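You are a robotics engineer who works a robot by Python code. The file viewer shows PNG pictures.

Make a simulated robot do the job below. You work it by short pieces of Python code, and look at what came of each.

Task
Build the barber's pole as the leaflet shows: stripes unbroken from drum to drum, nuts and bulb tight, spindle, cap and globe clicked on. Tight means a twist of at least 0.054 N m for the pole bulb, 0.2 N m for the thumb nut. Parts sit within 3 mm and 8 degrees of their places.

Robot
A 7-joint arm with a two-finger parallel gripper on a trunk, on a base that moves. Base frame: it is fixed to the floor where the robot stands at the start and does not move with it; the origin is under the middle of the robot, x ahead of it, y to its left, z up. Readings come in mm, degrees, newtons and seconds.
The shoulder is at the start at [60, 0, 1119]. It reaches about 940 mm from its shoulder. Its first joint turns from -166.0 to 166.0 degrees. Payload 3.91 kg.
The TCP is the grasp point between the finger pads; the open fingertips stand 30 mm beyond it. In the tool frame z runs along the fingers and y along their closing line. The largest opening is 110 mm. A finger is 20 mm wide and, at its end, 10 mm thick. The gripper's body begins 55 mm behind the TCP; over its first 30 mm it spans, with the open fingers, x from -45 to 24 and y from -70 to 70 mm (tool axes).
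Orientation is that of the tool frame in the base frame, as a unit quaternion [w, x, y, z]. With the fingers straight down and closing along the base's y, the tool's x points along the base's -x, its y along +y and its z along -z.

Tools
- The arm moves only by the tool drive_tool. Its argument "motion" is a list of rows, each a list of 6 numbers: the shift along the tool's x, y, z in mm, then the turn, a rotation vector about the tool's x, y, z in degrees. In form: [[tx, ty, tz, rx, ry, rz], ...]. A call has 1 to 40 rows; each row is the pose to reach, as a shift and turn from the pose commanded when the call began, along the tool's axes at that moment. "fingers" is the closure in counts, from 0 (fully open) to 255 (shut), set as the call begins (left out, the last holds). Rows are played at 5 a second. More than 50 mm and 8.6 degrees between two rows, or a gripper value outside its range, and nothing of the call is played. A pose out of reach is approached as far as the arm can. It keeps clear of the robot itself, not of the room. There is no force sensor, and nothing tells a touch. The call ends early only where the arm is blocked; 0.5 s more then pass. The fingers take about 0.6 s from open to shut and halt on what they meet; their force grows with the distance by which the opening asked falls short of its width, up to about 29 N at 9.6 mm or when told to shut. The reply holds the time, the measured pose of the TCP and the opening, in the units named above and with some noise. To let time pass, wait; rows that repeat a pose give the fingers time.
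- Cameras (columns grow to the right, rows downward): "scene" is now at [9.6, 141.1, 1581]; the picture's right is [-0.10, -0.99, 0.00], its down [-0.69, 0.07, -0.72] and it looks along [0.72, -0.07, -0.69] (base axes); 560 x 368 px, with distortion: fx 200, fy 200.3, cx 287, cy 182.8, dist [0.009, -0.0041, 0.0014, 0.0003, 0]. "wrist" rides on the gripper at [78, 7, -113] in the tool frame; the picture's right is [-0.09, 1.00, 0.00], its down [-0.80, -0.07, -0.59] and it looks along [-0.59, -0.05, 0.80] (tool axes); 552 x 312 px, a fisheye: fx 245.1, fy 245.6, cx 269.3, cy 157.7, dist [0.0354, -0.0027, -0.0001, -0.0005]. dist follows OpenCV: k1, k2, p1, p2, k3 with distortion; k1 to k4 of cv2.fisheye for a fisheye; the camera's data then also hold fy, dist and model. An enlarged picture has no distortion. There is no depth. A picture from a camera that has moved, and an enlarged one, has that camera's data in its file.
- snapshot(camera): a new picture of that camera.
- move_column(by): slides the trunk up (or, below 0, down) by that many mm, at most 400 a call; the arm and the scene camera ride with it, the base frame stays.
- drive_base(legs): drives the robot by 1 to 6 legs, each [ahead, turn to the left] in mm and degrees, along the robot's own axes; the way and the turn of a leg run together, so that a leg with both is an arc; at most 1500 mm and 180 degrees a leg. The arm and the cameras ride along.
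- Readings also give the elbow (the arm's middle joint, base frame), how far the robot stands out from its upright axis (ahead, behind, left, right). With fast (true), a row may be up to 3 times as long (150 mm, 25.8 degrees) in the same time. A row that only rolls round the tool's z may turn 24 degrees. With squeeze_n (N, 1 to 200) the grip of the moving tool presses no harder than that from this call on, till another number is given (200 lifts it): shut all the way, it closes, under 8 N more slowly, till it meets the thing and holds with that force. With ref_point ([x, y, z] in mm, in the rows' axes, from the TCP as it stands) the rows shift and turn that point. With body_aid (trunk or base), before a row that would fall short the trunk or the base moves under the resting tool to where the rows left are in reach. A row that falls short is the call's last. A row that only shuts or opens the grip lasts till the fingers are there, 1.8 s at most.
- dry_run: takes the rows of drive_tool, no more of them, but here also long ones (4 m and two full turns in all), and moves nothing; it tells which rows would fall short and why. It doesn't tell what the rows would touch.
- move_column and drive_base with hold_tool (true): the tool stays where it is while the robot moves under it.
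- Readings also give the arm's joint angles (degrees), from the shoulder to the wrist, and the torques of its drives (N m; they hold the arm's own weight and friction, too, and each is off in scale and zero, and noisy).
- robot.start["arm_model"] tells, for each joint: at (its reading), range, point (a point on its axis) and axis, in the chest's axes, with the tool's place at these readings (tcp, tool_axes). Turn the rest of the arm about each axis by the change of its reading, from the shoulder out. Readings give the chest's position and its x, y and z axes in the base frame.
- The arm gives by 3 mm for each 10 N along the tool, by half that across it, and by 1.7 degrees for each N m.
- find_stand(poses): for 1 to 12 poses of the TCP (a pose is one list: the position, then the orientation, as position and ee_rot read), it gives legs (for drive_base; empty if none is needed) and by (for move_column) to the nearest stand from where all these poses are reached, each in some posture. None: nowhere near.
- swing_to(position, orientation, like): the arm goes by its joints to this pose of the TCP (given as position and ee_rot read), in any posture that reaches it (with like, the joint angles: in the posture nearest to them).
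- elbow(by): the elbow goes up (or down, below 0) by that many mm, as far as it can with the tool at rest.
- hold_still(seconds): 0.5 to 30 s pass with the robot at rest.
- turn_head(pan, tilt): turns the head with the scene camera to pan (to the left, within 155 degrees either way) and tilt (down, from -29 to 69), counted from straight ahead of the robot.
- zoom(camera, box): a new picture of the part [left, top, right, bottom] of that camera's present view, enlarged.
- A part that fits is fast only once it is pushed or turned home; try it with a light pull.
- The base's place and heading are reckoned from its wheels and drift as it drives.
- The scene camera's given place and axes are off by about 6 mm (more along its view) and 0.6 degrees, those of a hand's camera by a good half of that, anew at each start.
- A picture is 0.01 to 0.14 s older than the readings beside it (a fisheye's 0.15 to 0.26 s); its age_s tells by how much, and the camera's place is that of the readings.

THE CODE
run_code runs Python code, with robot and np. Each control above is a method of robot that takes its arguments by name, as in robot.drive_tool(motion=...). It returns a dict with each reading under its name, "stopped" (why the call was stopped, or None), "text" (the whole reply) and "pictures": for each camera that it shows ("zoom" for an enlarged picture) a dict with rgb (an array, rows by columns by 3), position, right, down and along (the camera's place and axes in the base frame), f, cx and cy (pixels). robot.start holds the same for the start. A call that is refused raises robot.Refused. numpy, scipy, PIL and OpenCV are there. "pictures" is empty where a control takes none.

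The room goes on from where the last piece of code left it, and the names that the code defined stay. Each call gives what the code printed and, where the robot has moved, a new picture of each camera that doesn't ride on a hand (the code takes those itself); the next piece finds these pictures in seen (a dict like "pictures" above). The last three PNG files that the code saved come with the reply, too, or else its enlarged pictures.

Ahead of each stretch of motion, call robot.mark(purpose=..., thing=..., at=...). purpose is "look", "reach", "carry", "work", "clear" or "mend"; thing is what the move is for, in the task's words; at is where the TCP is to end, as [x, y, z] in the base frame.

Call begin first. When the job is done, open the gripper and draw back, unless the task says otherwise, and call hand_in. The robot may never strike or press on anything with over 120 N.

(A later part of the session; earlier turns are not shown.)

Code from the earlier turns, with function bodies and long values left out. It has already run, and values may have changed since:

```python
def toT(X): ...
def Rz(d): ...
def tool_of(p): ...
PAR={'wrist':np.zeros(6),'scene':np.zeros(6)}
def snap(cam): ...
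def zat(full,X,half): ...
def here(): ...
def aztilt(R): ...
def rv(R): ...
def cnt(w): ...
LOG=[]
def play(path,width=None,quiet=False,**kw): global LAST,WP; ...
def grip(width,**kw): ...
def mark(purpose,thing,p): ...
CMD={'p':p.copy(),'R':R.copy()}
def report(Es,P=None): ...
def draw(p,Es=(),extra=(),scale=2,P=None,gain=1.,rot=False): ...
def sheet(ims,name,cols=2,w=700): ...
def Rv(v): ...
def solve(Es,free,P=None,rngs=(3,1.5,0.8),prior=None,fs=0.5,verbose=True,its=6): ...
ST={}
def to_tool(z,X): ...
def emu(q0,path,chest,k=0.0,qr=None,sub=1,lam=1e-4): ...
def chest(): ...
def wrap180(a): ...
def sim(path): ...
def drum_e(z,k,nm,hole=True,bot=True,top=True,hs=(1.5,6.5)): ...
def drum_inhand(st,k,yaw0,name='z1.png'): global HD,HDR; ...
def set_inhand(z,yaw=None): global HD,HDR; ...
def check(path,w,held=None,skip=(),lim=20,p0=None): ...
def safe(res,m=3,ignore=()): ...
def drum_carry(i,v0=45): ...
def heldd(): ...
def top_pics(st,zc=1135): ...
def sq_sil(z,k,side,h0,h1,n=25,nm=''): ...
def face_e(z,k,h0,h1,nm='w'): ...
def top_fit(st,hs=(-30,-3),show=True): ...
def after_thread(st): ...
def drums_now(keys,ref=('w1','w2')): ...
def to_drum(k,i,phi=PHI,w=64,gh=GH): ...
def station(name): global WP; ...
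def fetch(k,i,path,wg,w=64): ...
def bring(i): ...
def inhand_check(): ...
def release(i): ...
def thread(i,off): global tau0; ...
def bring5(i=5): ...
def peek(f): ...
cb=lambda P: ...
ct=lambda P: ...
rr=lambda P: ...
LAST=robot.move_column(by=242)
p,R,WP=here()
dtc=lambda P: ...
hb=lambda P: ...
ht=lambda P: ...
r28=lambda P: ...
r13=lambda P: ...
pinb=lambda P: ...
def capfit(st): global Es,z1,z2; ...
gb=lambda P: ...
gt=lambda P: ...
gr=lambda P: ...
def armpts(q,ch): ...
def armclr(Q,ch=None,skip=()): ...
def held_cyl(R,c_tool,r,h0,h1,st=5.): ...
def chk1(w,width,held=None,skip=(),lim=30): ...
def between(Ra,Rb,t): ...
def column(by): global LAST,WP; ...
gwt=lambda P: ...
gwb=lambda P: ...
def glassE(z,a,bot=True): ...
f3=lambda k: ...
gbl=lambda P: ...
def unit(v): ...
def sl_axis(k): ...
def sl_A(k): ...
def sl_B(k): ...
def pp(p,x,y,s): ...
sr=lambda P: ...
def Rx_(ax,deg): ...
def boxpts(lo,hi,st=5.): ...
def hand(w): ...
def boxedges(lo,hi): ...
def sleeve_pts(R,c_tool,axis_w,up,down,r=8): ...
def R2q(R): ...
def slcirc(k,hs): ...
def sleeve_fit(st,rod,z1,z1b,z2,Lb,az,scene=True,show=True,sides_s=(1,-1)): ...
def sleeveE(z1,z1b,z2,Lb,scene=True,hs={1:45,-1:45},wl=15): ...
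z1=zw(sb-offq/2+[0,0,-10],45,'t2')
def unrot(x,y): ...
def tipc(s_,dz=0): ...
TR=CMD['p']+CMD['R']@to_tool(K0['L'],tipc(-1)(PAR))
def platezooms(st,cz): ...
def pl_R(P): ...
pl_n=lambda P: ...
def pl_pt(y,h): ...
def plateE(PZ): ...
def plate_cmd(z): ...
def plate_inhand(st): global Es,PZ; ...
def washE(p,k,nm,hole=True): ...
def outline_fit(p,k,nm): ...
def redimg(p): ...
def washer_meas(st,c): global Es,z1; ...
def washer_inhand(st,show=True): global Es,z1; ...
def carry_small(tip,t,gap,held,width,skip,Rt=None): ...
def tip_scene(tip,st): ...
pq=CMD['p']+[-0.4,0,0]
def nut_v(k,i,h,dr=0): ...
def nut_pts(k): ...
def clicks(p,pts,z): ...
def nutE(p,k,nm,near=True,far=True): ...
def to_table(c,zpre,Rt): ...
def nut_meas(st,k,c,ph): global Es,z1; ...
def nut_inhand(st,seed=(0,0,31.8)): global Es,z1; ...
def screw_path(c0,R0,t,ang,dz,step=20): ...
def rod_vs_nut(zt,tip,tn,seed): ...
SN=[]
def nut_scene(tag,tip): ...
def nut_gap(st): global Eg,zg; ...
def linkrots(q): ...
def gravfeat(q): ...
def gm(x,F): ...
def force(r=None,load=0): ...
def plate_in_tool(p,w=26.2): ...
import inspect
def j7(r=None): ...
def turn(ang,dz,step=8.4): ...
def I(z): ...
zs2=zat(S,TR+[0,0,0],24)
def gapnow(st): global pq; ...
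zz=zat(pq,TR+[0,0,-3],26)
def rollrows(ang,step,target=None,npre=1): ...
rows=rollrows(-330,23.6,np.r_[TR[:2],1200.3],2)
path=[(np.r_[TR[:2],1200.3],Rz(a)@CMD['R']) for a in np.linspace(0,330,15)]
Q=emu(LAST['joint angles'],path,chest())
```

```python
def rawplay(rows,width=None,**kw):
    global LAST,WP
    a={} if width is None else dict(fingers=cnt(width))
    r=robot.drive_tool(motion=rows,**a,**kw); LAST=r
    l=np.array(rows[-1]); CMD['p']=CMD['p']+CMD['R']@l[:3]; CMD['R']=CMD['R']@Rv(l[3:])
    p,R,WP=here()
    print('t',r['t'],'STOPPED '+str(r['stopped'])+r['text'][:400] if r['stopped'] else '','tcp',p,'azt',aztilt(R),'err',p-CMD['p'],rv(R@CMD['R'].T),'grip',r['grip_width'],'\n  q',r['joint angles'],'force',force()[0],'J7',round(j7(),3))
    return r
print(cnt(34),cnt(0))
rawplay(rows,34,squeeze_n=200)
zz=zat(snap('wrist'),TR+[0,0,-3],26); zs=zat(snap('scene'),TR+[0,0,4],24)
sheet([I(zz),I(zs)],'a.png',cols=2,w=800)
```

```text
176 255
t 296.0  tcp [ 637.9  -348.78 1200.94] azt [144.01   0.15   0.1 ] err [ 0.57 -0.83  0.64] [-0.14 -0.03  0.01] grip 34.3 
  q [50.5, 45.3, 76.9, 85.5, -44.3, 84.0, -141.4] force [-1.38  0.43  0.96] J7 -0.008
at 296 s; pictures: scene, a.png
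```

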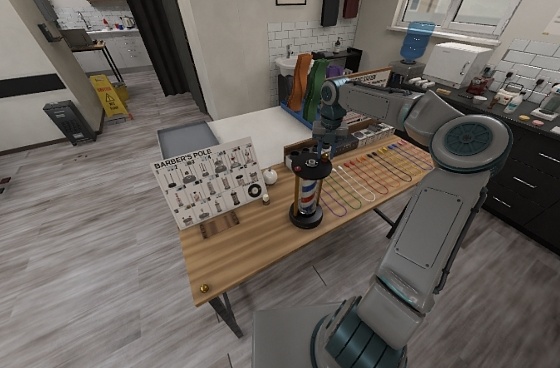

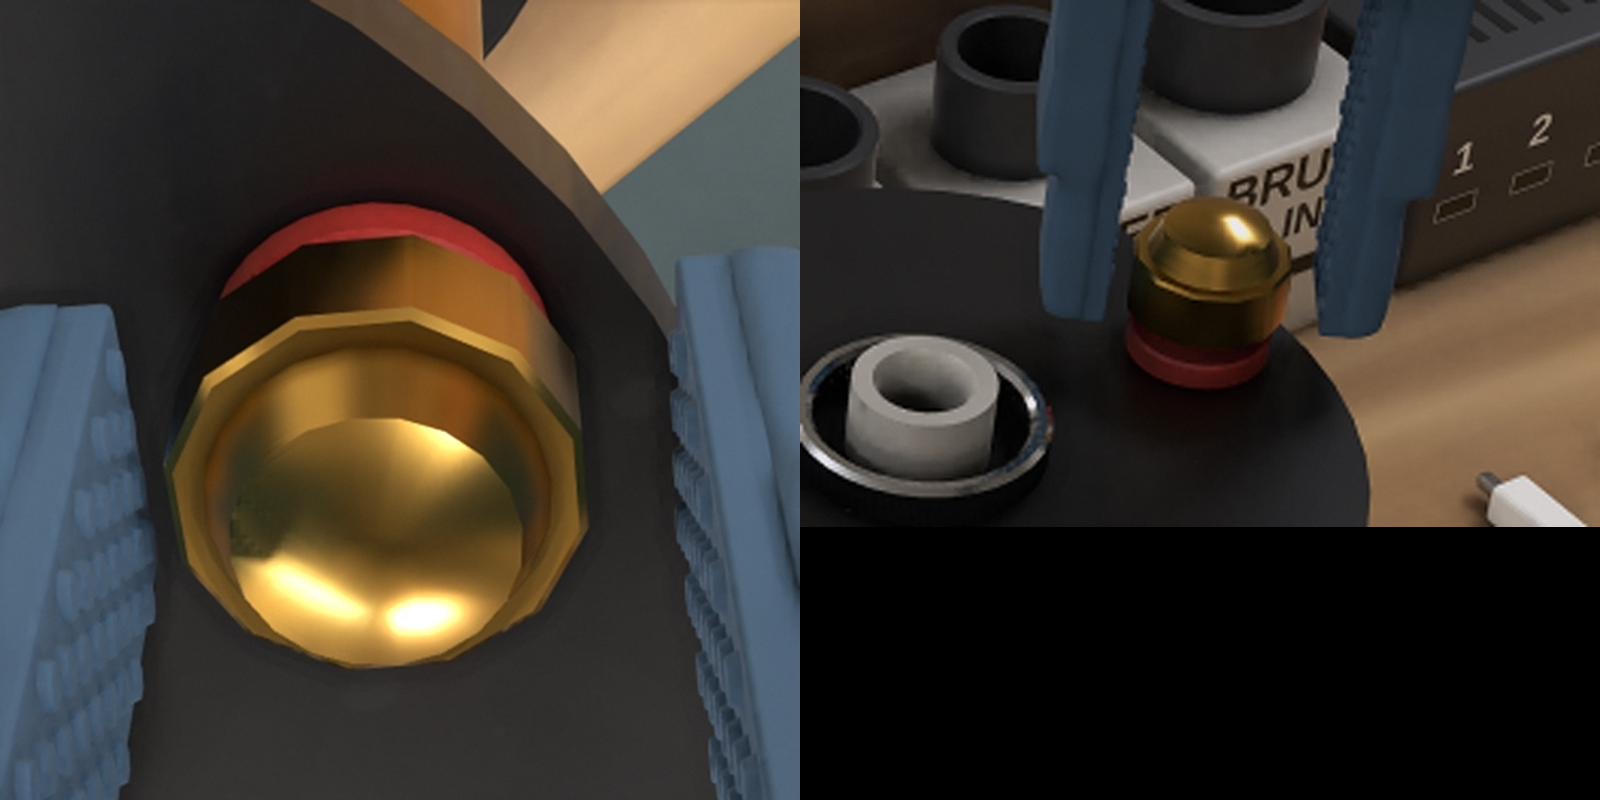

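```python
Es,t=gapnow('n7st'); print('plate centre cmd frame',CMD['p']+CMD['R']@t)
for s in ['n5st','n6st']:
    pass
def nut_on_rod(st,seed,ph):
    global z1,EsN
    full=ST[st]['full']; tp,tR=tool_of(full); z1=zat(full,tp+tR@np.array([0,0,25]),27); z1['st']=st
    PAR['nh']=np.r_[tp+tR@np.array(seed),aztilt(tR)[0]+15+ph]
    EsN=nutE(z1,'nh','a')
    for e in EsN: e.thr=4
    solve(EsN,[('nh',[0,1,3])],rngs=(.9,.6,.4),verbose=False); report(EsN)
    t=to_tool(z1,PAR['nh'][:3]); print('nut in tool',t,'phase',PAR['nh'][3]-aztilt(tR)[0]-15,'cmd frame',CMD['p']+CMD['R']@t); return t
tt=nut_on_rod('n7st',(0,-1.6,t[2]-5.1-3.9),0)
sheet([draw(z1,EsN,scale=2)],'a.png',cols=1,w=800)
```

```text
rim 61 mean -0.01 mad 0.31 | 
plate in tool [-31.54 -44.83  34.89] gap -2.0093268060918863
plate centre cmd frame [ 638.16 -293.15 1165.41]
ab 2 mean 2.80 mad 2.80 | au 4 mean -2.71 mad 2.71 | au 5 mean -0.04 mad 0.05 | au 5 mean 0.09 mad 0.09 | ab 2 mean 4.26 mad 4.26 | au 4 mean -2.34 mad 2.34 | au 5 mean -0.02 mad 0.04 | 
nut in tool [ 0.54 -1.72 25.89] phase 0.3264487558682845 cmd frame [ 638.77 -346.88 1174.41]
at 296 s; pictures: a.png
```

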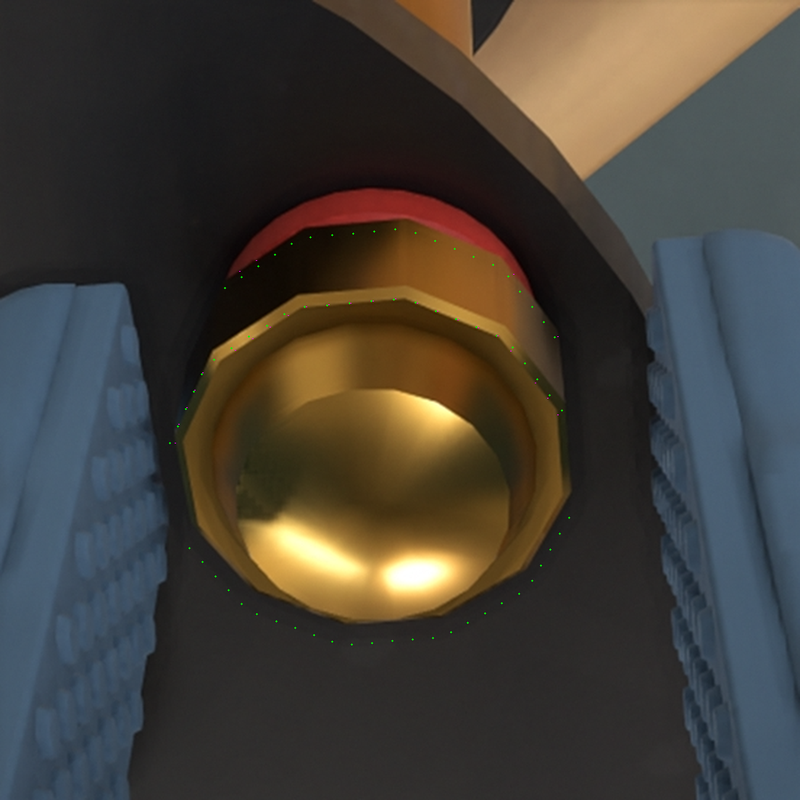

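```python
tt=nut_on_rod('n7st',(0.8,-1.7,31.6),0)
sheet([draw(z1,EsN,scale=2)],'a.png',cols=1,w=800)
```

```text
at 3 mean 1.41 mad 1.67 | at 5 mean 3.31 mad 3.31 | au 5 mean 0.01 mad 0.25 | ab 4 mean -1.40 mad 1.40 | ab 5 mean 1.33 mad 1.96 | ab 4 mean -0.31 mad 0.49 | at 5 mean 0.63 mad 1.10 | at 4 mean -2.69 mad 2.69 | at 5 mean -0.27 mad 0.40 | 
nut in tool [ 0.73 -1.43 31.6 ] phase -1.6168261098640073 cmd frame [ 638.75 -347.22 1168.7 ]
at 296 s; pictures: a.png
```

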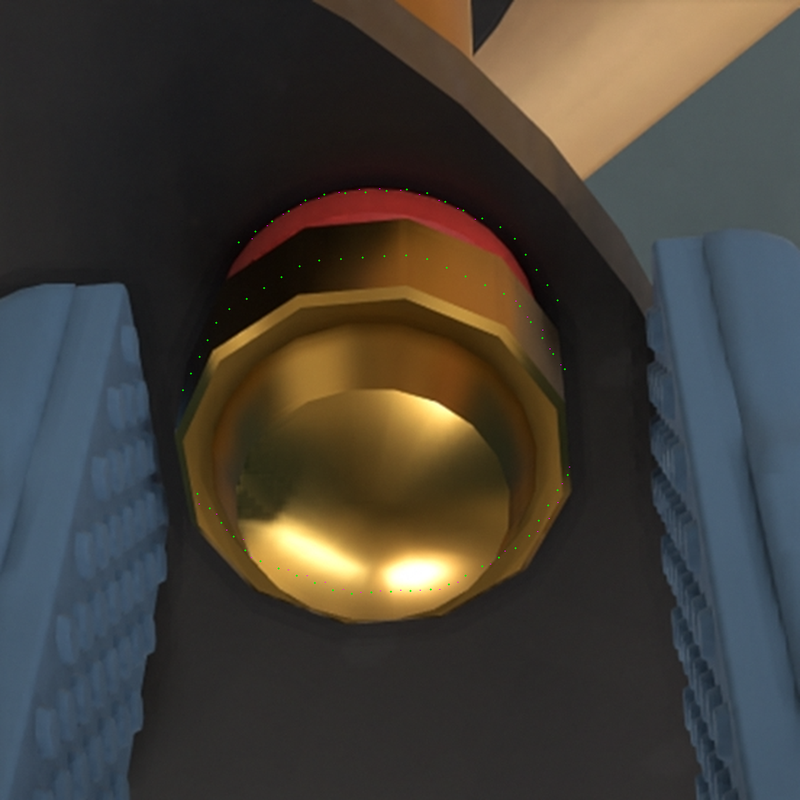

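```python
for sd in [(-1.7,-1.6,31.3),(-1.0,-1.6,30.3)]:
    tt=nut_on_rod('n7st',sd,0)
    solve(EsN,[('nh',[0,1,2,3])],rngs=(.5,.4,.3),verbose=False); report(EsN)
    tt=to_tool(z1,PAR['nh'][:3]); print('free z',tt,CMD['p']+CMD['R']@tt,PAR['nh'][3]-aztilt(tool_of(z1)[1])[0]-15)
sheet([draw(z1,EsN,scale=2)],'a.png',cols=1,w=800)
```

```text
at 5 mean 0.31 mad 0.31 | at 5 mean 1.61 mad 1.61 | ab 5 mean 0.56 mad 0.56 | au 5 mean -0.10 mad 0.11 | ab 5 mean 0.29 mad 0.29 | au 5 mean -0.41 mad 0.41 | ab 5 mean 0.12 mad 0.12 | au 5 mean -0.33 mad 0.33 | ab 5 mean 0.10 mad 0.10 | au 5 mean 0.02 mad 0.02 | au 5 mean 0.51 mad 0.51 | at 5 mean 1.67 mad 1.67 | at 5 mean -0.86 mad 0.86 | at 5 mean -0.21 mad 1.33 | 
nut in tool [-1.31 -1.86 31.3 ] phase 0.4401095280907441 cmd frame [ 637.36 -345.68 1169.  ]
at 5 mean -1.08 mad 1.08 | at 5 mean 0.47 mad 0.47 | ab 5 mean 0.26 mad 0.26 | au 4 mean -0.23 mad 0.23 | ab 5 mean 0.18 mad 0.18 | au 5 mean -0.26 mad 0.26 | ab 5 mean 0.03 mad 0.11 | au 5 mean -0.12 mad 0.12 | ab 5 mean -0.11 mad 0.11 | au 5 mean 0.03 mad 0.03 | au 5 mean 0.11 mad 0.11 | at 5 mean 0.40 mad 0.48 | at 4 mean -0.95 mad 0.95 | at 5 mean -0.81 mad 0.81 | 
free z [-0.9  -1.81 30.47] [ 637.66 -345.96 1169.83] 0.33450029334892406
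at 5 mean -1.38 mad 1.38 | at 5 mean 0.23 mad 0.23 | ab 4 mean 0.17 mad 0.17 | au 5 mean -0.29 mad 0.29 | ab 5 mean 0.15 mad 0.15 | au 5 mean -0.25 mad 0.25 | ab 5 mean 0.01 mad 0.05 | au 5 mean -0.09 mad 0.09 | ab 5 mean -0.13 mad 0.13 | au 5 mean 0.02 mad 0.02 | au 5 mean -0.03 mad 0.08 | at 5 mean 0.15 mad 0.21 | at 5 mean -1.27 mad 1.27 | at 5 mean -1.08 mad 1.08 | 
nut in tool [-0.82 -1.8  30.3 ] phase 0.3539284330264252 cmd frame [ 637.72 -346.02 1170.  ]
at 5 mean -1.09 mad 1.09 | at 5 mean 0.48 mad 0.48 | ab 5 mean 0.30 mad 0.30 | au 5 mean -0.22 mad 0.22 | ab 5 mean 0.20 mad 0.20 | au 5 mean -0.27 mad 0.27 | ab 5 mean 0.03 mad 0.08 | au 5 mean -0.12 mad 0.12 | ab 5 mean -0.10 mad 0.10 | au 5 mean 0.01 mad 0.02 | au 5 mean 0.06 mad 0.06 | at 5 mean 0.38 mad 0.45 | at 3 mean -0.95 mad 0.95 | at 5 mean -0.80 mad 0.80 | 
free z [-0.9  -1.81 30.47] [ 637.66 -345.96 1169.83] 0.3353185431693362
at 296 s; pictures: a.png
```

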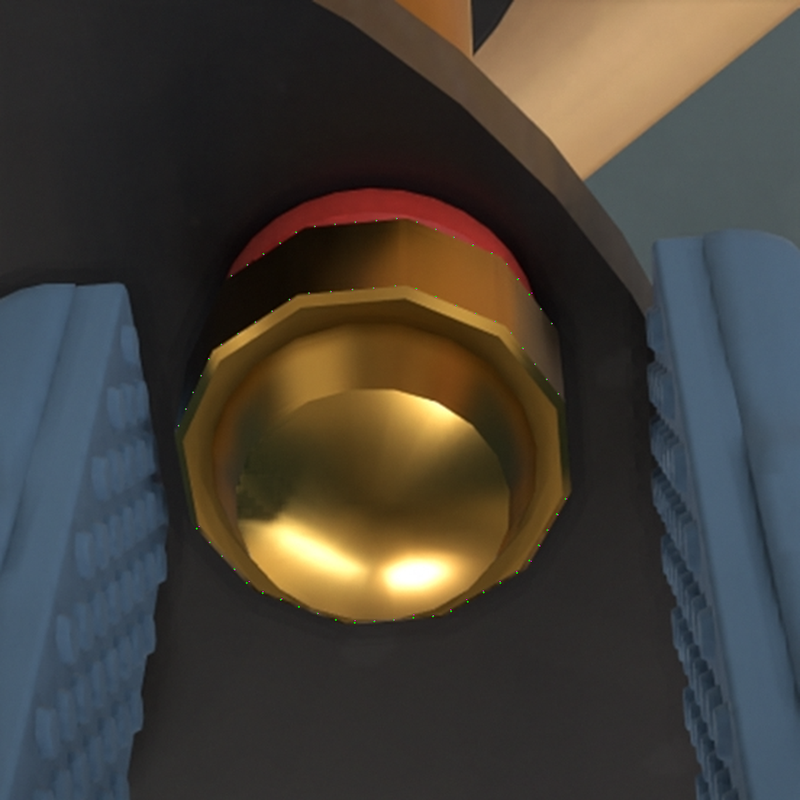

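```python
def shift_rows(target,n=1):
    d=CMD['R'].T@(np.array(target)-CMD['p']); return [[*map(float,d*min(1,(i+1)/1)),0.,0.,0.] for i in range(n)]
def stroke(ang,dz1,dz2,step=20,dxy=(0,0)):
    "clockwise roll with the feed in the first and last rows"
    d=CMD['R'].T@np.r_[dxy,0]
    rows=[[0.,0.,float(dz1),0.,0.,8.]]; n=int(np.ceil((ang-16)/step))
    rows+=[[0.,0.,float(dz1),0.,0.,float(8+(ang-16)*i/n)] for i in range(1,n+1)]
    rows+=[[float(d[0]),float(d[1]),float(dz1+dz2),0.,0.,float(ang)]]
    return rows
rawplay(shift_rows([637.5,-346.8,1201.0],1),0,squeeze_n=14)
print(LAST['grip_width'])
```

```text
t 296.8  tcp [ 638.26 -348.48 1200.78] azt [144.01   0.16   0.14] err [ 0.76 -1.68 -0.22] [-0.16  0.02  0.01] grip 26.1 
  q [50.3, 45.3, 76.8, 85.5, -44.2, 84.0, -141.3] force [-0.19 -2.03  0.25] J7 -0.018
26.1
at 297 s; pictures: scene
```

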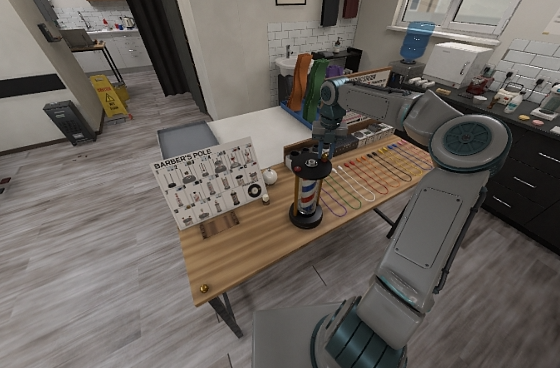

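```python
rawplay(stroke(330,1.4,0.3,18,dxy=(0,-0.5)))
Es,t=gapnow('n8st')
tt=nut_on_rod('n8st',(-0.6,0,31),0)
zs=zat(snap('scene'),TR+[0,0,4],24); SN.append(('676',zs,CMD['p'].copy(),None))
sheet([draw(z1,EsN,scale=2),I(zs)],'a.png',cols=2,w=800)
```

```text
t 301.3  tcp [ 637.41 -347.98 1199.57] azt [174.05   0.1   -0.01] err [-0.09 -0.68  0.27] [-0.   -0.1   0.05] grip 26.1 
  q [11.4, 24.1, 7.9, 85.7, -3.4, 70.4, 158.4] force [-1.86  0.68 -0.89] J7 0.052
rim 89 mean 0.04 mad 0.15 | sock 30 mean -0.10 mad 0.10 | sock2 30 mean 0.26 mad 0.26 | 
plate in tool [ -5.07 -57.8   38.67] gap 1.7734595471533776
at 5 mean -0.78 mad 0.78 | at 5 mean -2.76 mad 2.76 | ab 5 mean 0.35 mad 0.35 | au 5 mean 0.08 mad 0.17 | ab 4 mean -0.11 mad 0.11 | au 5 mean -0.10 mad 0.10 | ab 5 mean -0.17 mad 0.18 | au 5 mean -0.15 mad 0.15 | ab 5 mean -0.09 mad 0.09 | au 5 mean 0.05 mad 0.05 | au 5 mean 0.15 mad 0.15 | at 5 mean -1.84 mad 1.84 | at 4 mean -1.59 mad 1.59 | at 5 mean 0.44 mad 0.69 | 
nut in tool [-0.43 -0.05 31.  ] phase -0.33383505643695344 cmd frame [ 637.07 -347.21 1168.3 ]
at 301 s; pictures: scene, a.png
```

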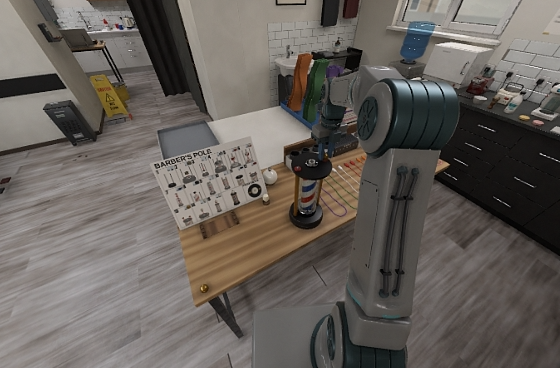

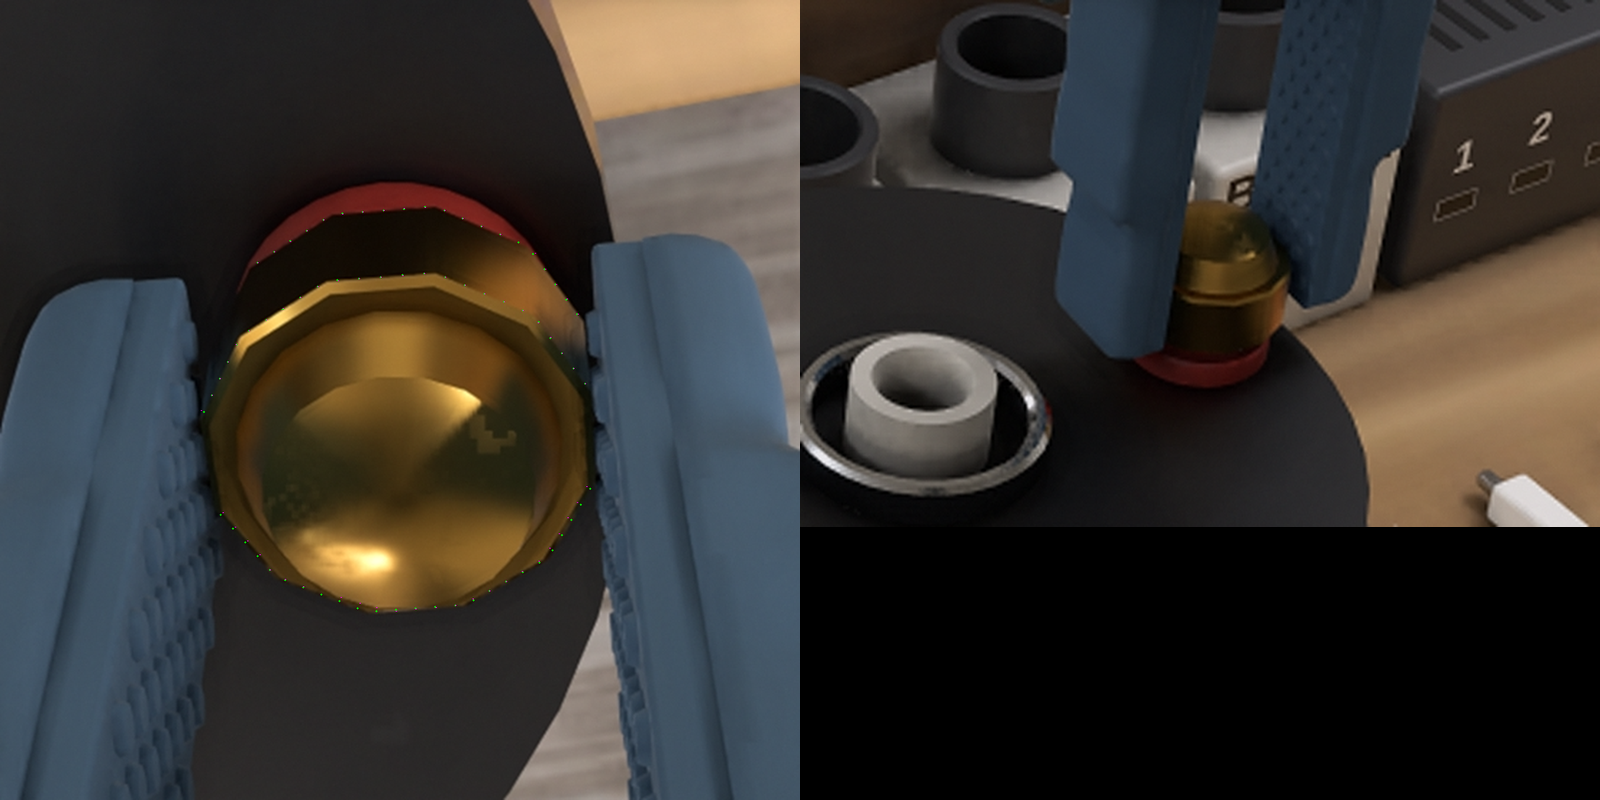

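```python
rawplay(rollrows(-330,23.6,[637.5,-346.5,1199.6],2),34,squeeze_n=200)
rawplay([[0.]*6],0,squeeze_n=14)
assert 25<LAST['grip_width']<27.5
rawplay(stroke(330,1.3,0.2,18,dxy=(0,-0.8)))
Es,t=gapnow('n9st')
tt=nut_on_rod('n9st',(-0.4,0,31),0)
zs=zat(snap('scene'),TR+[0,0,4],24); SN.append(('1006',zs,CMD['p'].copy(),None))
sheet([draw(z1,EsN,scale=2),I(zs)],'a.png',cols=2,w=800)
```

```text
t 305.3  tcp [ 637.24 -347.46 1200.46] azt [144.18   0.2    0.18] err [-0.26 -0.96  0.86] [-0.2   0.03  0.18] grip 34.2 
  q [50.2, 44.7, 76.0, 85.8, -43.5, 83.2, -141.8] force [ 0.06 -0.75  0.1 ] J7 0.012
t 306.0  tcp [ 637.16 -348.42 1199.12] azt [144.06   0.2    0.16] err [-0.34 -1.92 -0.48] [-0.2  -0.    0.06] grip 26.2 
  q [50.2, 44.6, 75.9, 85.8, -43.6, 83.3, -141.8] force [ 0.78 -2.75  0.49] J7 -0.038
t 310.4  tcp [ 637.57 -347.9  1197.74] azt [174.06   0.14  -0.07] err [ 0.07 -0.6  -0.36] [ 0.06 -0.13  0.06] grip 26.1 
  q [9.9, 24.0, 5.7, 85.9, -2.4, 70.1, 157.6] force [-1.   -1.09 -0.31] J7 0.002
rim 91 mean 0.01 mad 0.14 | sock 30 mean -0.08 mad 0.15 | sock2 30 mean 0.22 mad 0.22 | 
plate in tool [ -2.53 -57.99  37.83] gap 0.9259605628012206
at 5 mean -1.29 mad 1.29 | at 5 mean -3.10 mad 3.10 | ab 5 mean 0.17 mad 0.17 | au 5 mean -0.09 mad 0.14 | ab 5 mean -0.20 mad 0.21 | au 5 mean -0.09 mad 0.10 | ab 5 mean -0.18 mad 0.18 | au 5 mean 0.01 mad 0.04 | ab 5 mean -0.21 mad 0.21 | au 5 mean 0.08 mad 0.08 | au 5 mean 0.10 mad 0.10 | at 5 mean -2.19 mad 2.19 | at 4 mean -2.05 mad 2.05 | at 5 mean 0.12 mad 0.41 | 
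nut in tool [-0.07 -0.02 31.  ] phase -0.31635089621008206 cmd frame [ 637.43 -347.27 1167.1 ]
at 310 s; pictures: scene, a.png
```

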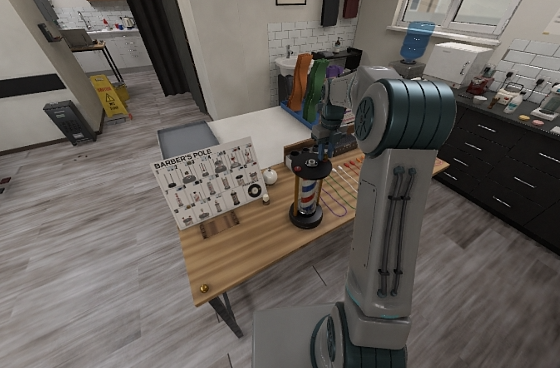

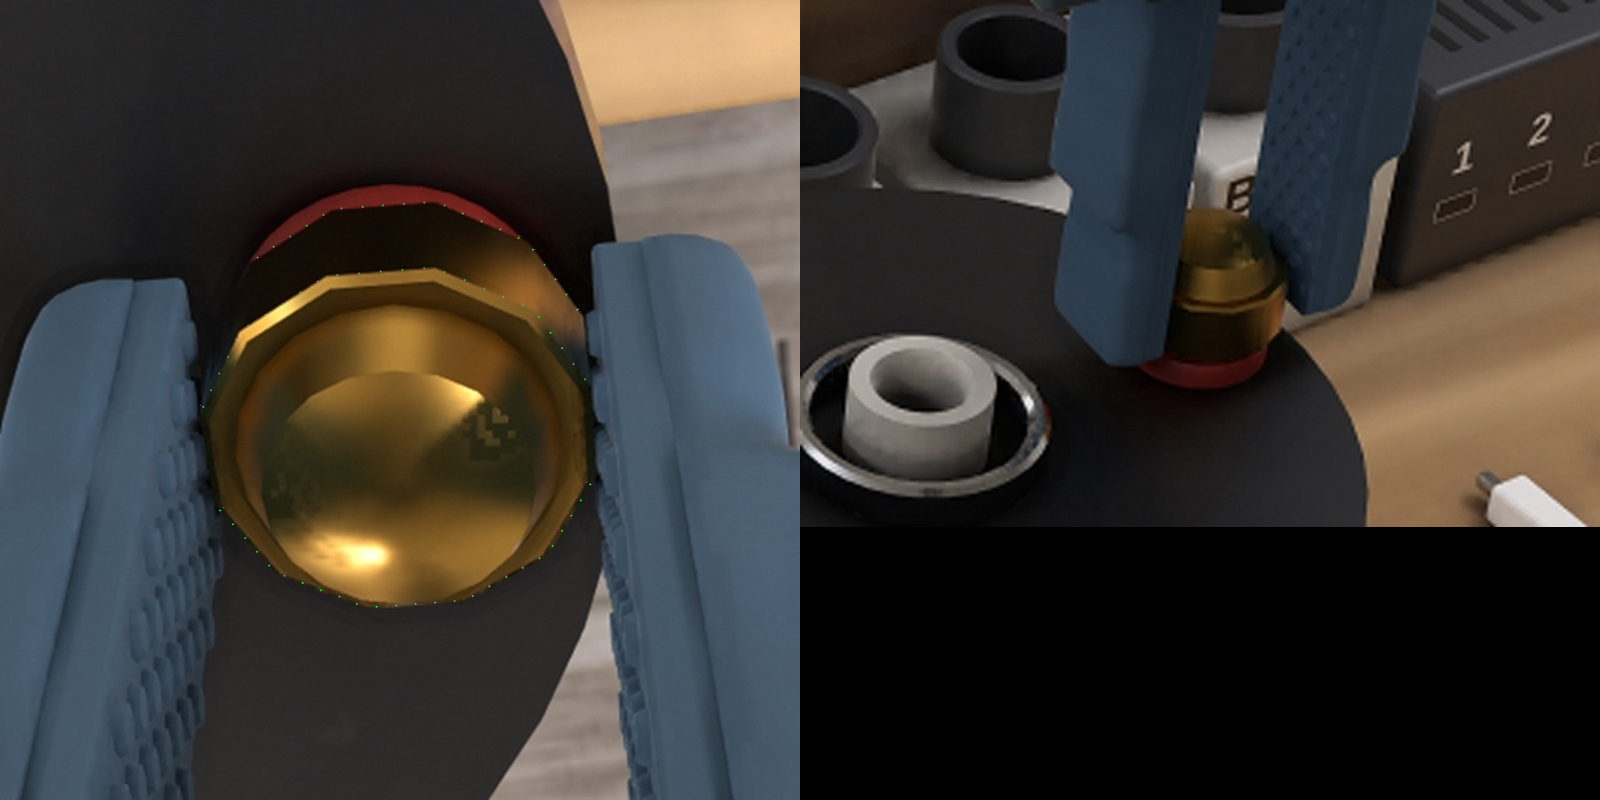

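```python
rawplay(rollrows(-330,23.6,[637.5,-346.6,1198.6],2),34,squeeze_n=200)
rawplay([[0.]*6],0,squeeze_n=14)
assert 25<LAST['grip_width']<27.5
def phase_now(st,seed=(-0.2,0,31),ph=0):
    pq=snap('wrist'); tp,tR=tool_of(pq)
    ST[st]=dict(p=tp,R=tR,cmd=CMD['p'].copy(),w=LAST['grip_width'],full=pq); PAR[st]=np.zeros(6); pq['st']=st
    return nut_on_rod(st,seed,ph)
rawplay(stroke(150,0.7,0.0,15,dxy=(0,-0.4)))
tt=phase_now('n10st')
zs=zat(snap('scene'),TR+[0,0,4],24); SN.append(('1156',zs,CMD['p'].copy(),None))
sheet([draw(z1,EsN,scale=2),I(zs)],'a.png',cols=2,w=800)
```

```text
t 314.4  tcp [ 639.43 -347.45 1198.98] azt [144.24   0.2    0.2 ] err [ 1.93 -0.85  0.38] [-0.16  0.12  0.24] grip 34.3 
  q [50.3, 45.3, 76.6, 85.8, -44.1, 83.7, -141.4] force [ 2.03 -0.82  0.25] J7 0.012
t 315.4  tcp [ 638.4  -346.49 1197.89] azt [144.05   0.14   0.11] err [ 0.9   0.11 -0.71] [-0.04  0.13  0.05] grip 26.2 
  q [50.2, 45.3, 76.5, 85.7, -44.1, 83.7, -141.4] force [ 0.08 -2.08  0.19] J7 -0.008
t 318.0  tcp [ 635.76 -347.38 1197.45] azt [-6.08  0.14  0.13] err [-1.74 -0.38 -0.45] [ 0.13 -0.06 -0.08] grip 26.3 
  q [34.7, 29.0, 42.0, 85.8, -19.7, 72.8, -8.8] force [-1.23 -2.51  0.47] J7 -0.008
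at 5 mean -0.32 mad 0.32 | at 5 mean -2.83 mad 2.83 | ab 4 mean 0.10 mad 0.14 | au 5 mean 0.02 mad 0.07 | ab 5 mean -0.01 mad 0.01 | au 5 mean 0.25 mad 0.25 | ab 5 mean -0.04 mad 0.14 | au 5 mean 0.06 mad 0.09 | ab 5 mean -0.10 mad 0.13 | au 5 mean 0.06 mad 0.07 | au 5 mean 0.08 mad 0.15 | at 4 mean 0.25 mad 0.54 | at 4 mean 0.71 mad 0.86 | at 5 mean 0.94 mad 0.94 | 
nut in tool [-0.12 -0.08 31.  ] phase -0.4748103024652046 cmd frame [ 637.61 -347.09 1166.9 ]
at 318 s; pictures: scene, a.png
```

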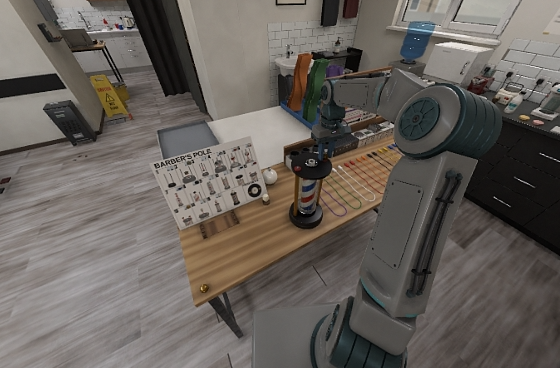

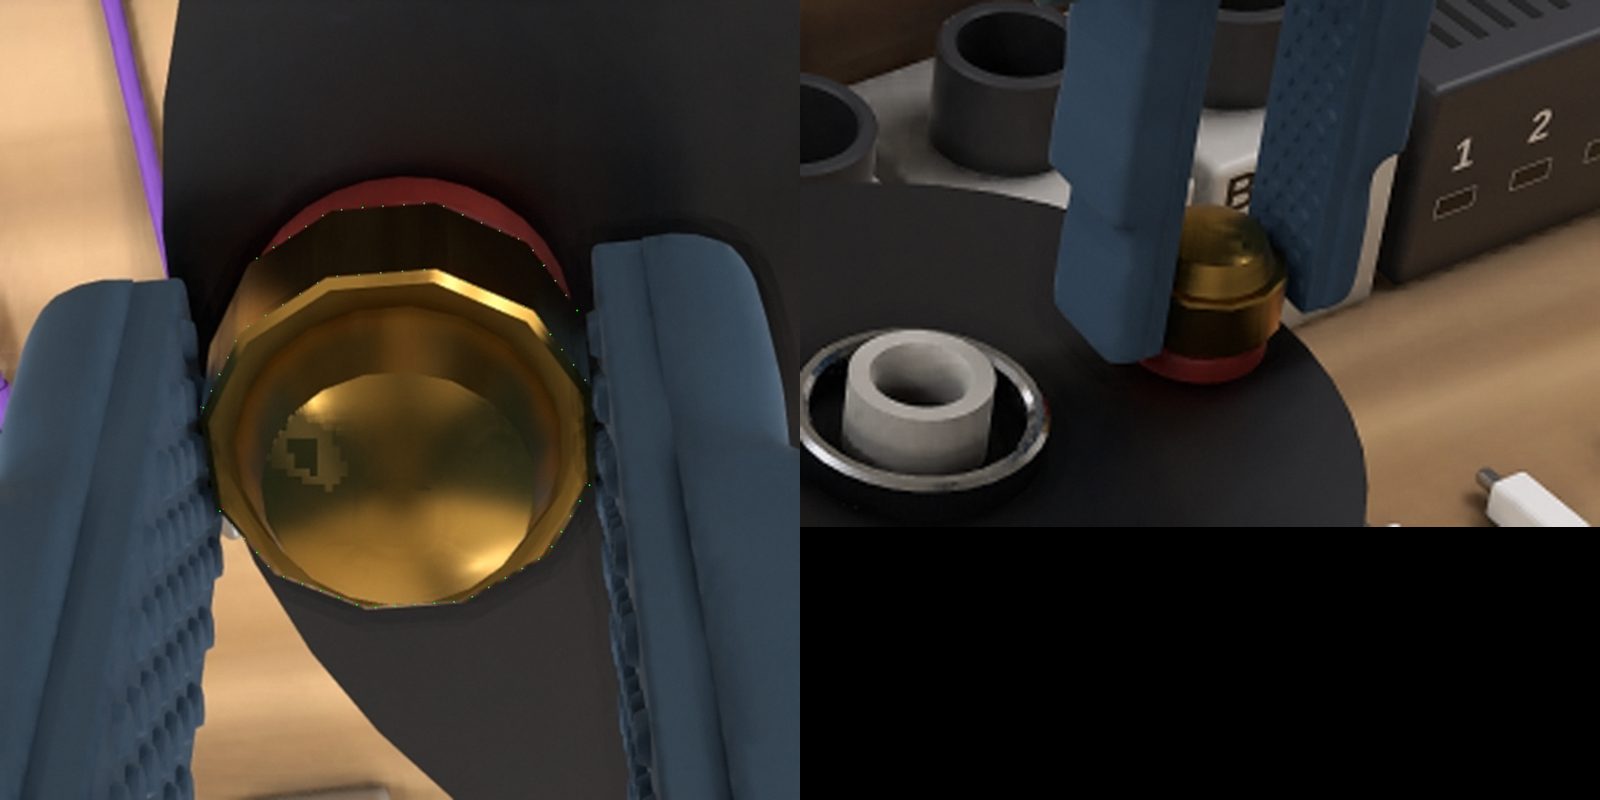

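```python
rawplay(stroke(100,0.5,0.0,14,dxy=(0,-0.4)))
tt=phase_now('n11st')
zs=zat(snap('scene'),TR+[0,0,4],24); SN.append(('1256',zs,CMD['p'].copy(),None))
sheet([draw(z1,EsN,scale=2),I(zs)],'a.png',cols=2,w=800)
```

```text
t 319.9  tcp [ 636.99 -346.97 1197.84] azt [-105.99    0.1    -0.02] err [-0.51  0.43  0.44] [-0.09  0.04  0.01] grip 26.3 
  q [21.5, 25.2, 22.1, 85.9, -9.8, 70.7, 83.4] force [ 0.15 -1.    0.35] J7 0.012
at 5 mean -1.05 mad 1.05 | at 5 mean -2.87 mad 2.87 | ab 4 mean 0.12 mad 0.13 | au 5 mean -0.25 mad 0.25 | ab 5 mean -0.33 mad 0.33 | au 5 mean 0.09 mad 0.09 | ab 5 mean -0.29 mad 0.29 | au 5 mean 0.00 mad 0.08 | ab 5 mean -0.35 mad 0.35 | au 5 mean -0.02 mad 0.04 | au 5 mean 0.06 mad 0.18 | at 5 mean -2.06 mad 2.06 | at 5 mean -0.94 mad 0.94 | at 5 mean -2.05 mad 2.05 | 
nut in tool [-0.08 -0.04 31.  ] phase -0.33490549797664926 cmd frame [ 637.44 -347.46 1166.4 ]
at 320 s; pictures: scene, a.png
```

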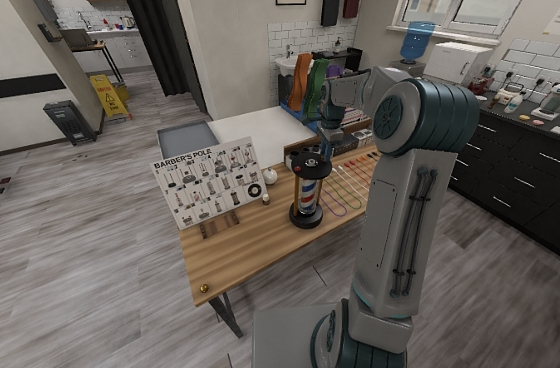

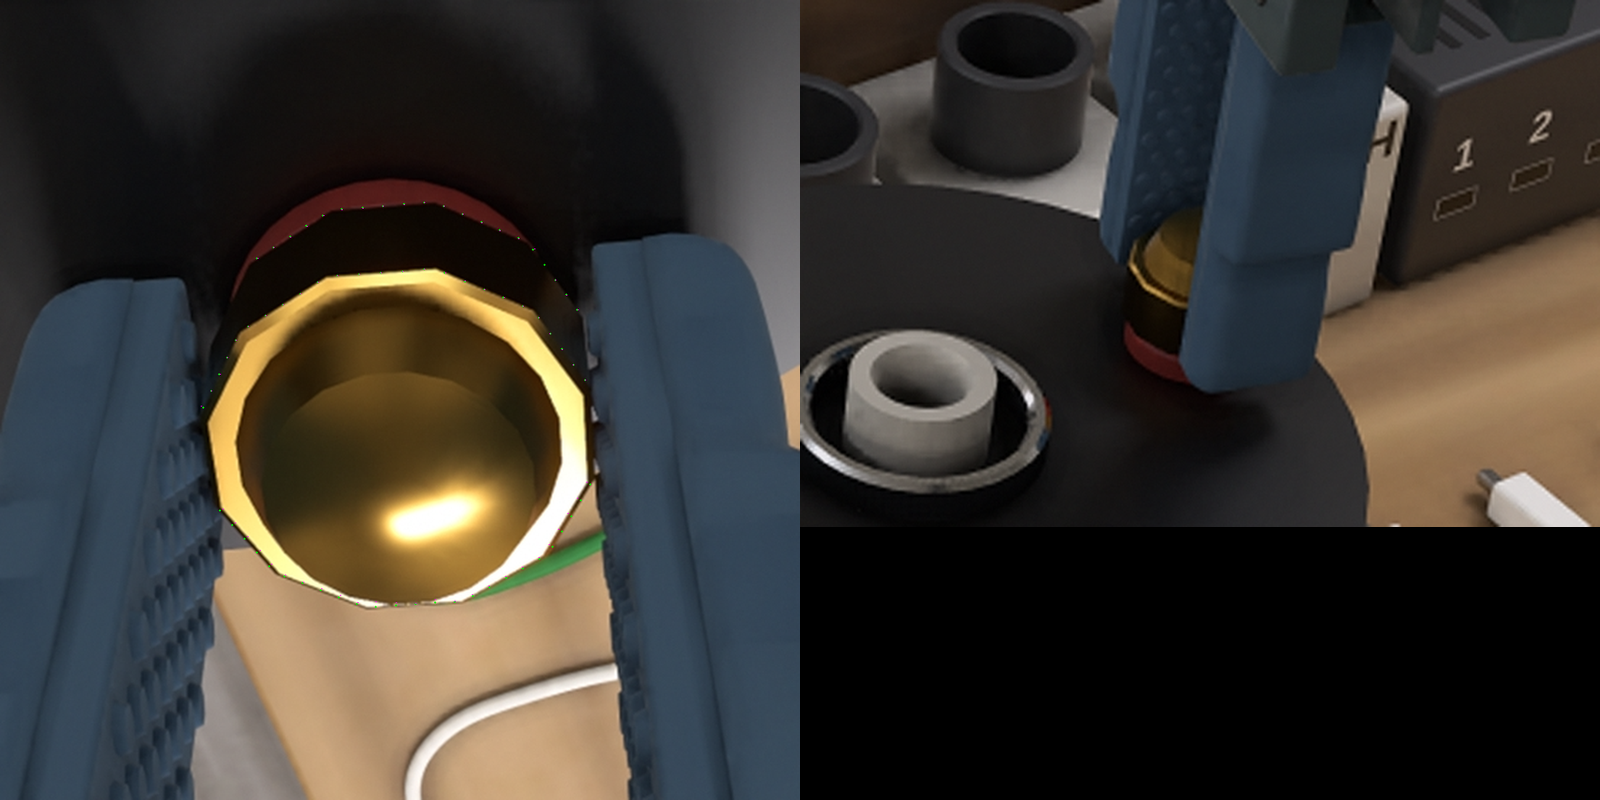

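```python
rawplay(stroke(83,0.4,0.0,14))
Es,t=gapnow('n12st')
tt=nut_on_rod('n12st',(-0.1,0,31),0)
zs=zat(snap('scene'),TR+[0,0,4],24); SN.append(('1339',zs,CMD['p'].copy(),None))
sheet([draw(z1,EsN,scale=2),I(zs)],'a.png',cols=2,w=800)
```

```text
t 321.6  tcp [ 638.62 -347.51 1196.8 ] azt [170.83   0.22   0.22] err [ 1.12 -0.11 -0.2 ] [-0.21  0.06 -0.17] grip 26.3 
  q [10.2, 24.1, 6.2, 85.8, -2.8, 70.3, 161.1] force [-0.2  -0.51 -0.07] J7 -0.008
rim 88 mean 0.04 mad 0.13 | sock 30 mean -0.07 mad 0.13 | sock2 30 mean 0.32 mad 0.32 | 
plate in tool [ -4.72 -57.87  36.52] gap -0.38362230344632486
at 5 mean -1.10 mad 1.10 | at 5 mean -2.84 mad 2.84 | ab 5 mean 0.31 mad 0.31 | au 5 mean -0.09 mad 0.11 | ab 5 mean -0.11 mad 0.16 | au 5 mean -0.15 mad 0.15 | ab 5 mean -0.14 mad 0.14 | au 5 mean -0.13 mad 0.13 | ab 5 mean -0.20 mad 0.23 | au 5 mean 0.06 mad 0.06 | au 5 mean 0.21 mad 0.21 | at 5 mean -2.27 mad 2.27 | at 3 mean -1.00 mad 1.00 | at 5 mean -0.07 mad 0.46 | 
nut in tool [-0.1  -0.08 31.  ] phase -0.4774680242906584 cmd frame [ 637.41 -347.31 1166.  ]
at 322 s; pictures: scene, a.png
```

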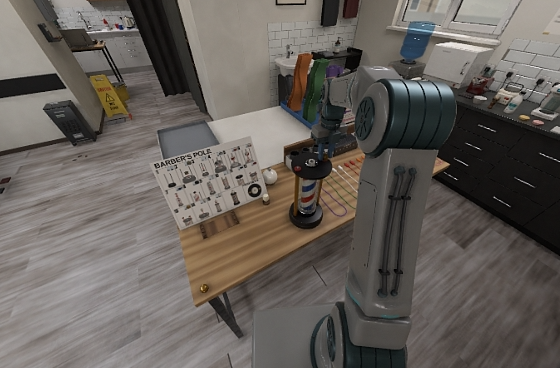

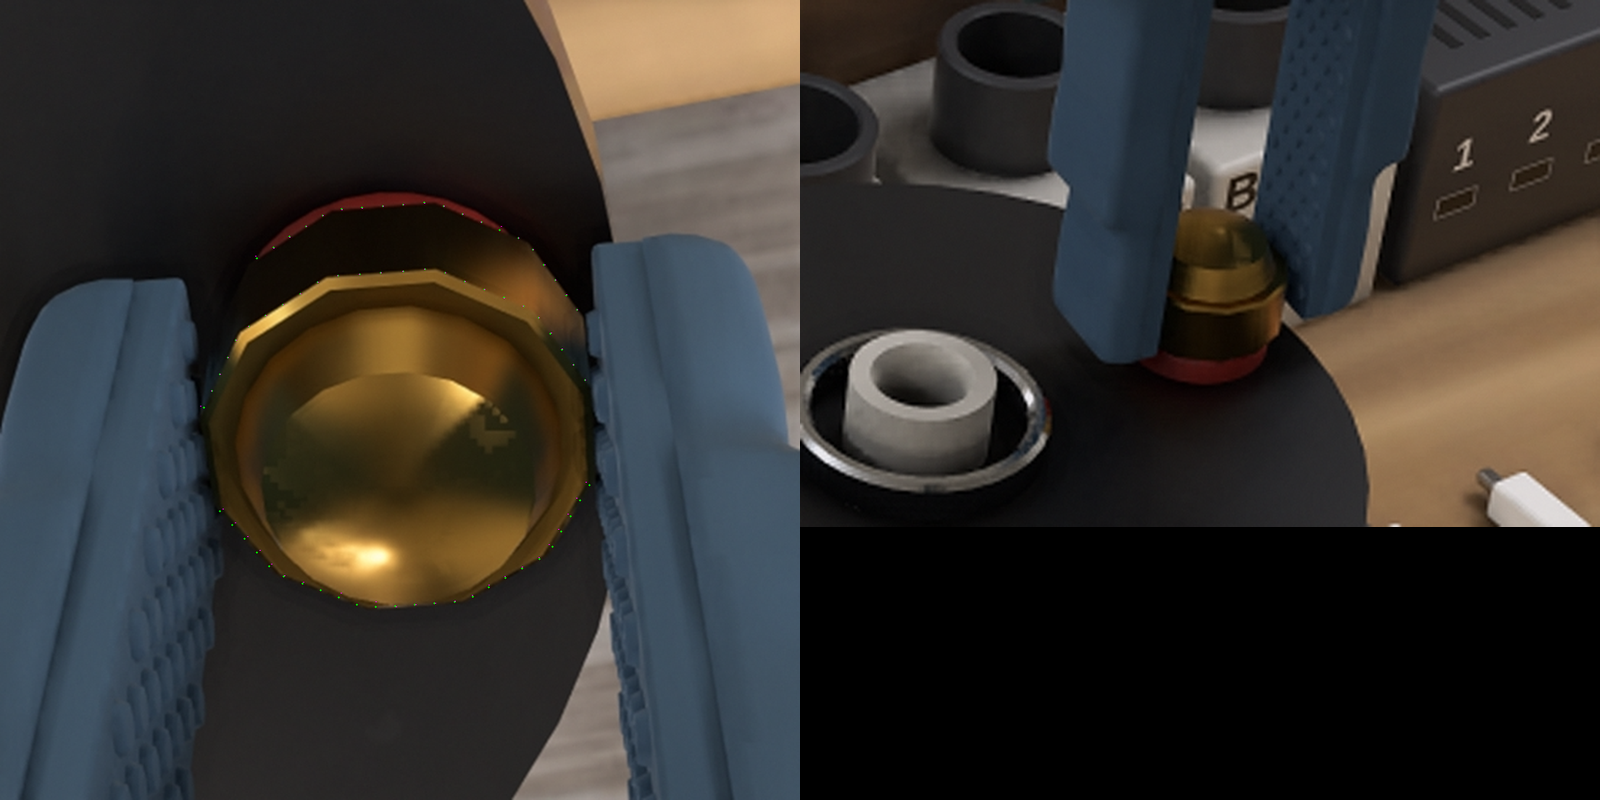

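```python
rawplay(rollrows(-330,23.6,[637.5,-346.7,1197.5],2),34,squeeze_n=200)
rawplay([[0.]*6],0,squeeze_n=14)
assert 25<LAST['grip_width']<27.5
rawplay(stroke(100,0.4,0.0,14,dxy=(0,-0.4)))
tt=phase_now('n13st')
zs=zat(snap('scene'),TR+[0,0,4],24); SN.append(('1439',zs,CMD['p'].copy(),None))
sheet([draw(z1,EsN,scale=2),I(zs)],'a.png',cols=2,w=800)
```

```text
t 325.3  tcp [ 638.1  -347.68 1196.65] azt [141.29   0.13   0.07] err [ 0.6  -0.98 -0.85] [0.02 0.13 0.29] grip 34.2 
  q [50.0, 44.5, 75.4, 85.8, -43.2, 83.1, -139.2] force [ 0.78 -0.81  0.78] J7 0.002
t 326.3  tcp [ 637.59 -347.76 1197.35] azt [140.74   0.27   0.26] err [ 0.09 -1.06 -0.15] [-0.17  0.21 -0.26] grip 26.4 
  q [50.0, 44.4, 75.3, 85.8, -43.0, 83.0, -138.7] force [-1.38 -2.14  0.07] J7 0.012
t 328.3  tcp [ 636.48 -347.83 1197.51] azt [41.43  0.07  0.07] err [-1.02 -0.73  0.41] [0.06 0.04 0.43] grip 26.4 
  q [41.4, 33.0, 53.7, 85.8, -26.9, 75.0, -50.9] force [ 0.14 -1.58  1.09] J7 0.172
at 5 mean -1.71 mad 1.71 | at 5 mean -0.13 mad 0.15 | ab 3 mean 2.33 mad 2.33 | au 5 mean 0.06 mad 0.17 | ab 5 mean -0.17 mad 0.17 | au 5 mean 0.04 mad 0.04 | ab 5 mean -0.20 mad 0.23 | au 5 mean -0.07 mad 0.07 | ab 5 mean 0.16 mad 0.16 | au 5 mean -0.19 mad 0.19 | au 5 mean 0.15 mad 0.20 | at 5 mean -2.35 mad 2.35 | at 4 mean -1.21 mad 1.21 | at 5 mean -1.07 mad 1.07 | 
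nut in tool [ 0.38 -0.04 31.  ] phase -0.12053347382640567 cmd frame [ 637.24 -347.38 1166.1 ]
at 328 s; pictures: scene, a.png
```

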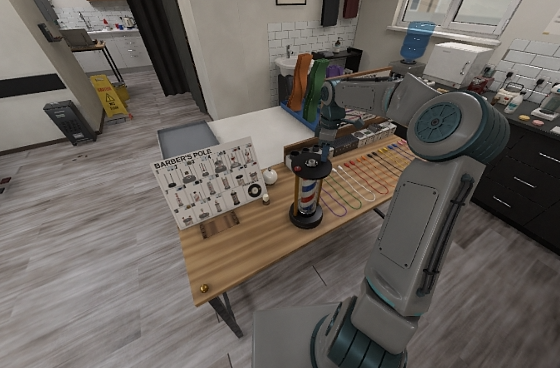

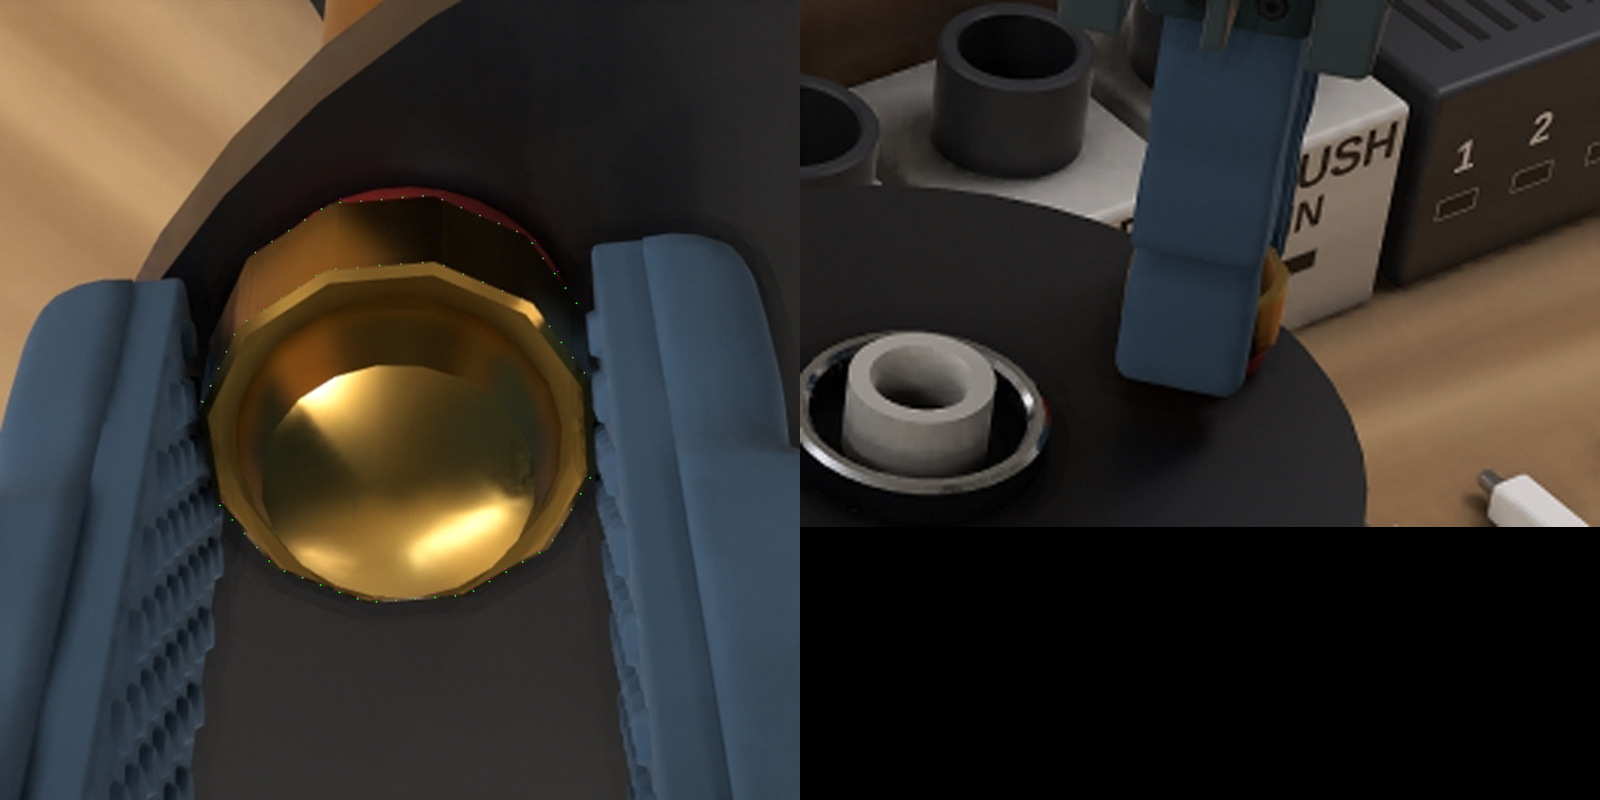

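```python
rawplay([[0,0,0,0,0,6.],[0,0,0,0,0,12.]])
tt=phase_now('n14st',(0.3,0,31))
zs=zat(snap('scene'),TR+[0,0,4],24); SN.append(('1451',zs,CMD['p'].copy(),None))
print(LAST['joint torques'])
sheet([draw(z1,EsN,scale=2),I(zs)],'a.png',cols=2,w=800)
```

```text
t 329.3  tcp [ 636.81 -347.43 1197.41] azt [29.33  0.16  0.01] err [-0.69 -0.33  0.31] [ 0.08 -0.13  0.33] grip 26.7 
  q [39.7, 31.8, 50.6, 85.8, -25.0, 74.2, -40.2] force [ 0.51 -0.11  1.38] J7 0.222
at 5 mean -1.76 mad 1.76 | at 5 mean -3.50 mad 3.50 | ab 4 mean -0.22 mad 0.22 | au 5 mean -0.00 mad 0.07 | ab 5 mean -0.16 mad 0.16 | au 5 mean 0.19 mad 0.19 | ab 5 mean -0.15 mad 0.19 | au 5 mean 0.23 mad 0.23 | ab 5 mean -0.08 mad 0.08 | au 5 mean -0.03 mad 0.03 | au 4 mean -0.41 mad 0.41 | at 5 mean 0.35 mad 0.36 | at 4 mean -1.97 mad 1.97 | at 4 mean -0.18 mad 0.93 | 
nut in tool [ 0.66 -0.05 31.  ] phase 6.431995321971673 cmd frame [ 636.95 -347.46 1166.1 ]
[-0.28, -16.84, 4.1, -7.65, -0.06, -0.12, 0.25]
at 329 s; pictures: scene, a.png
```

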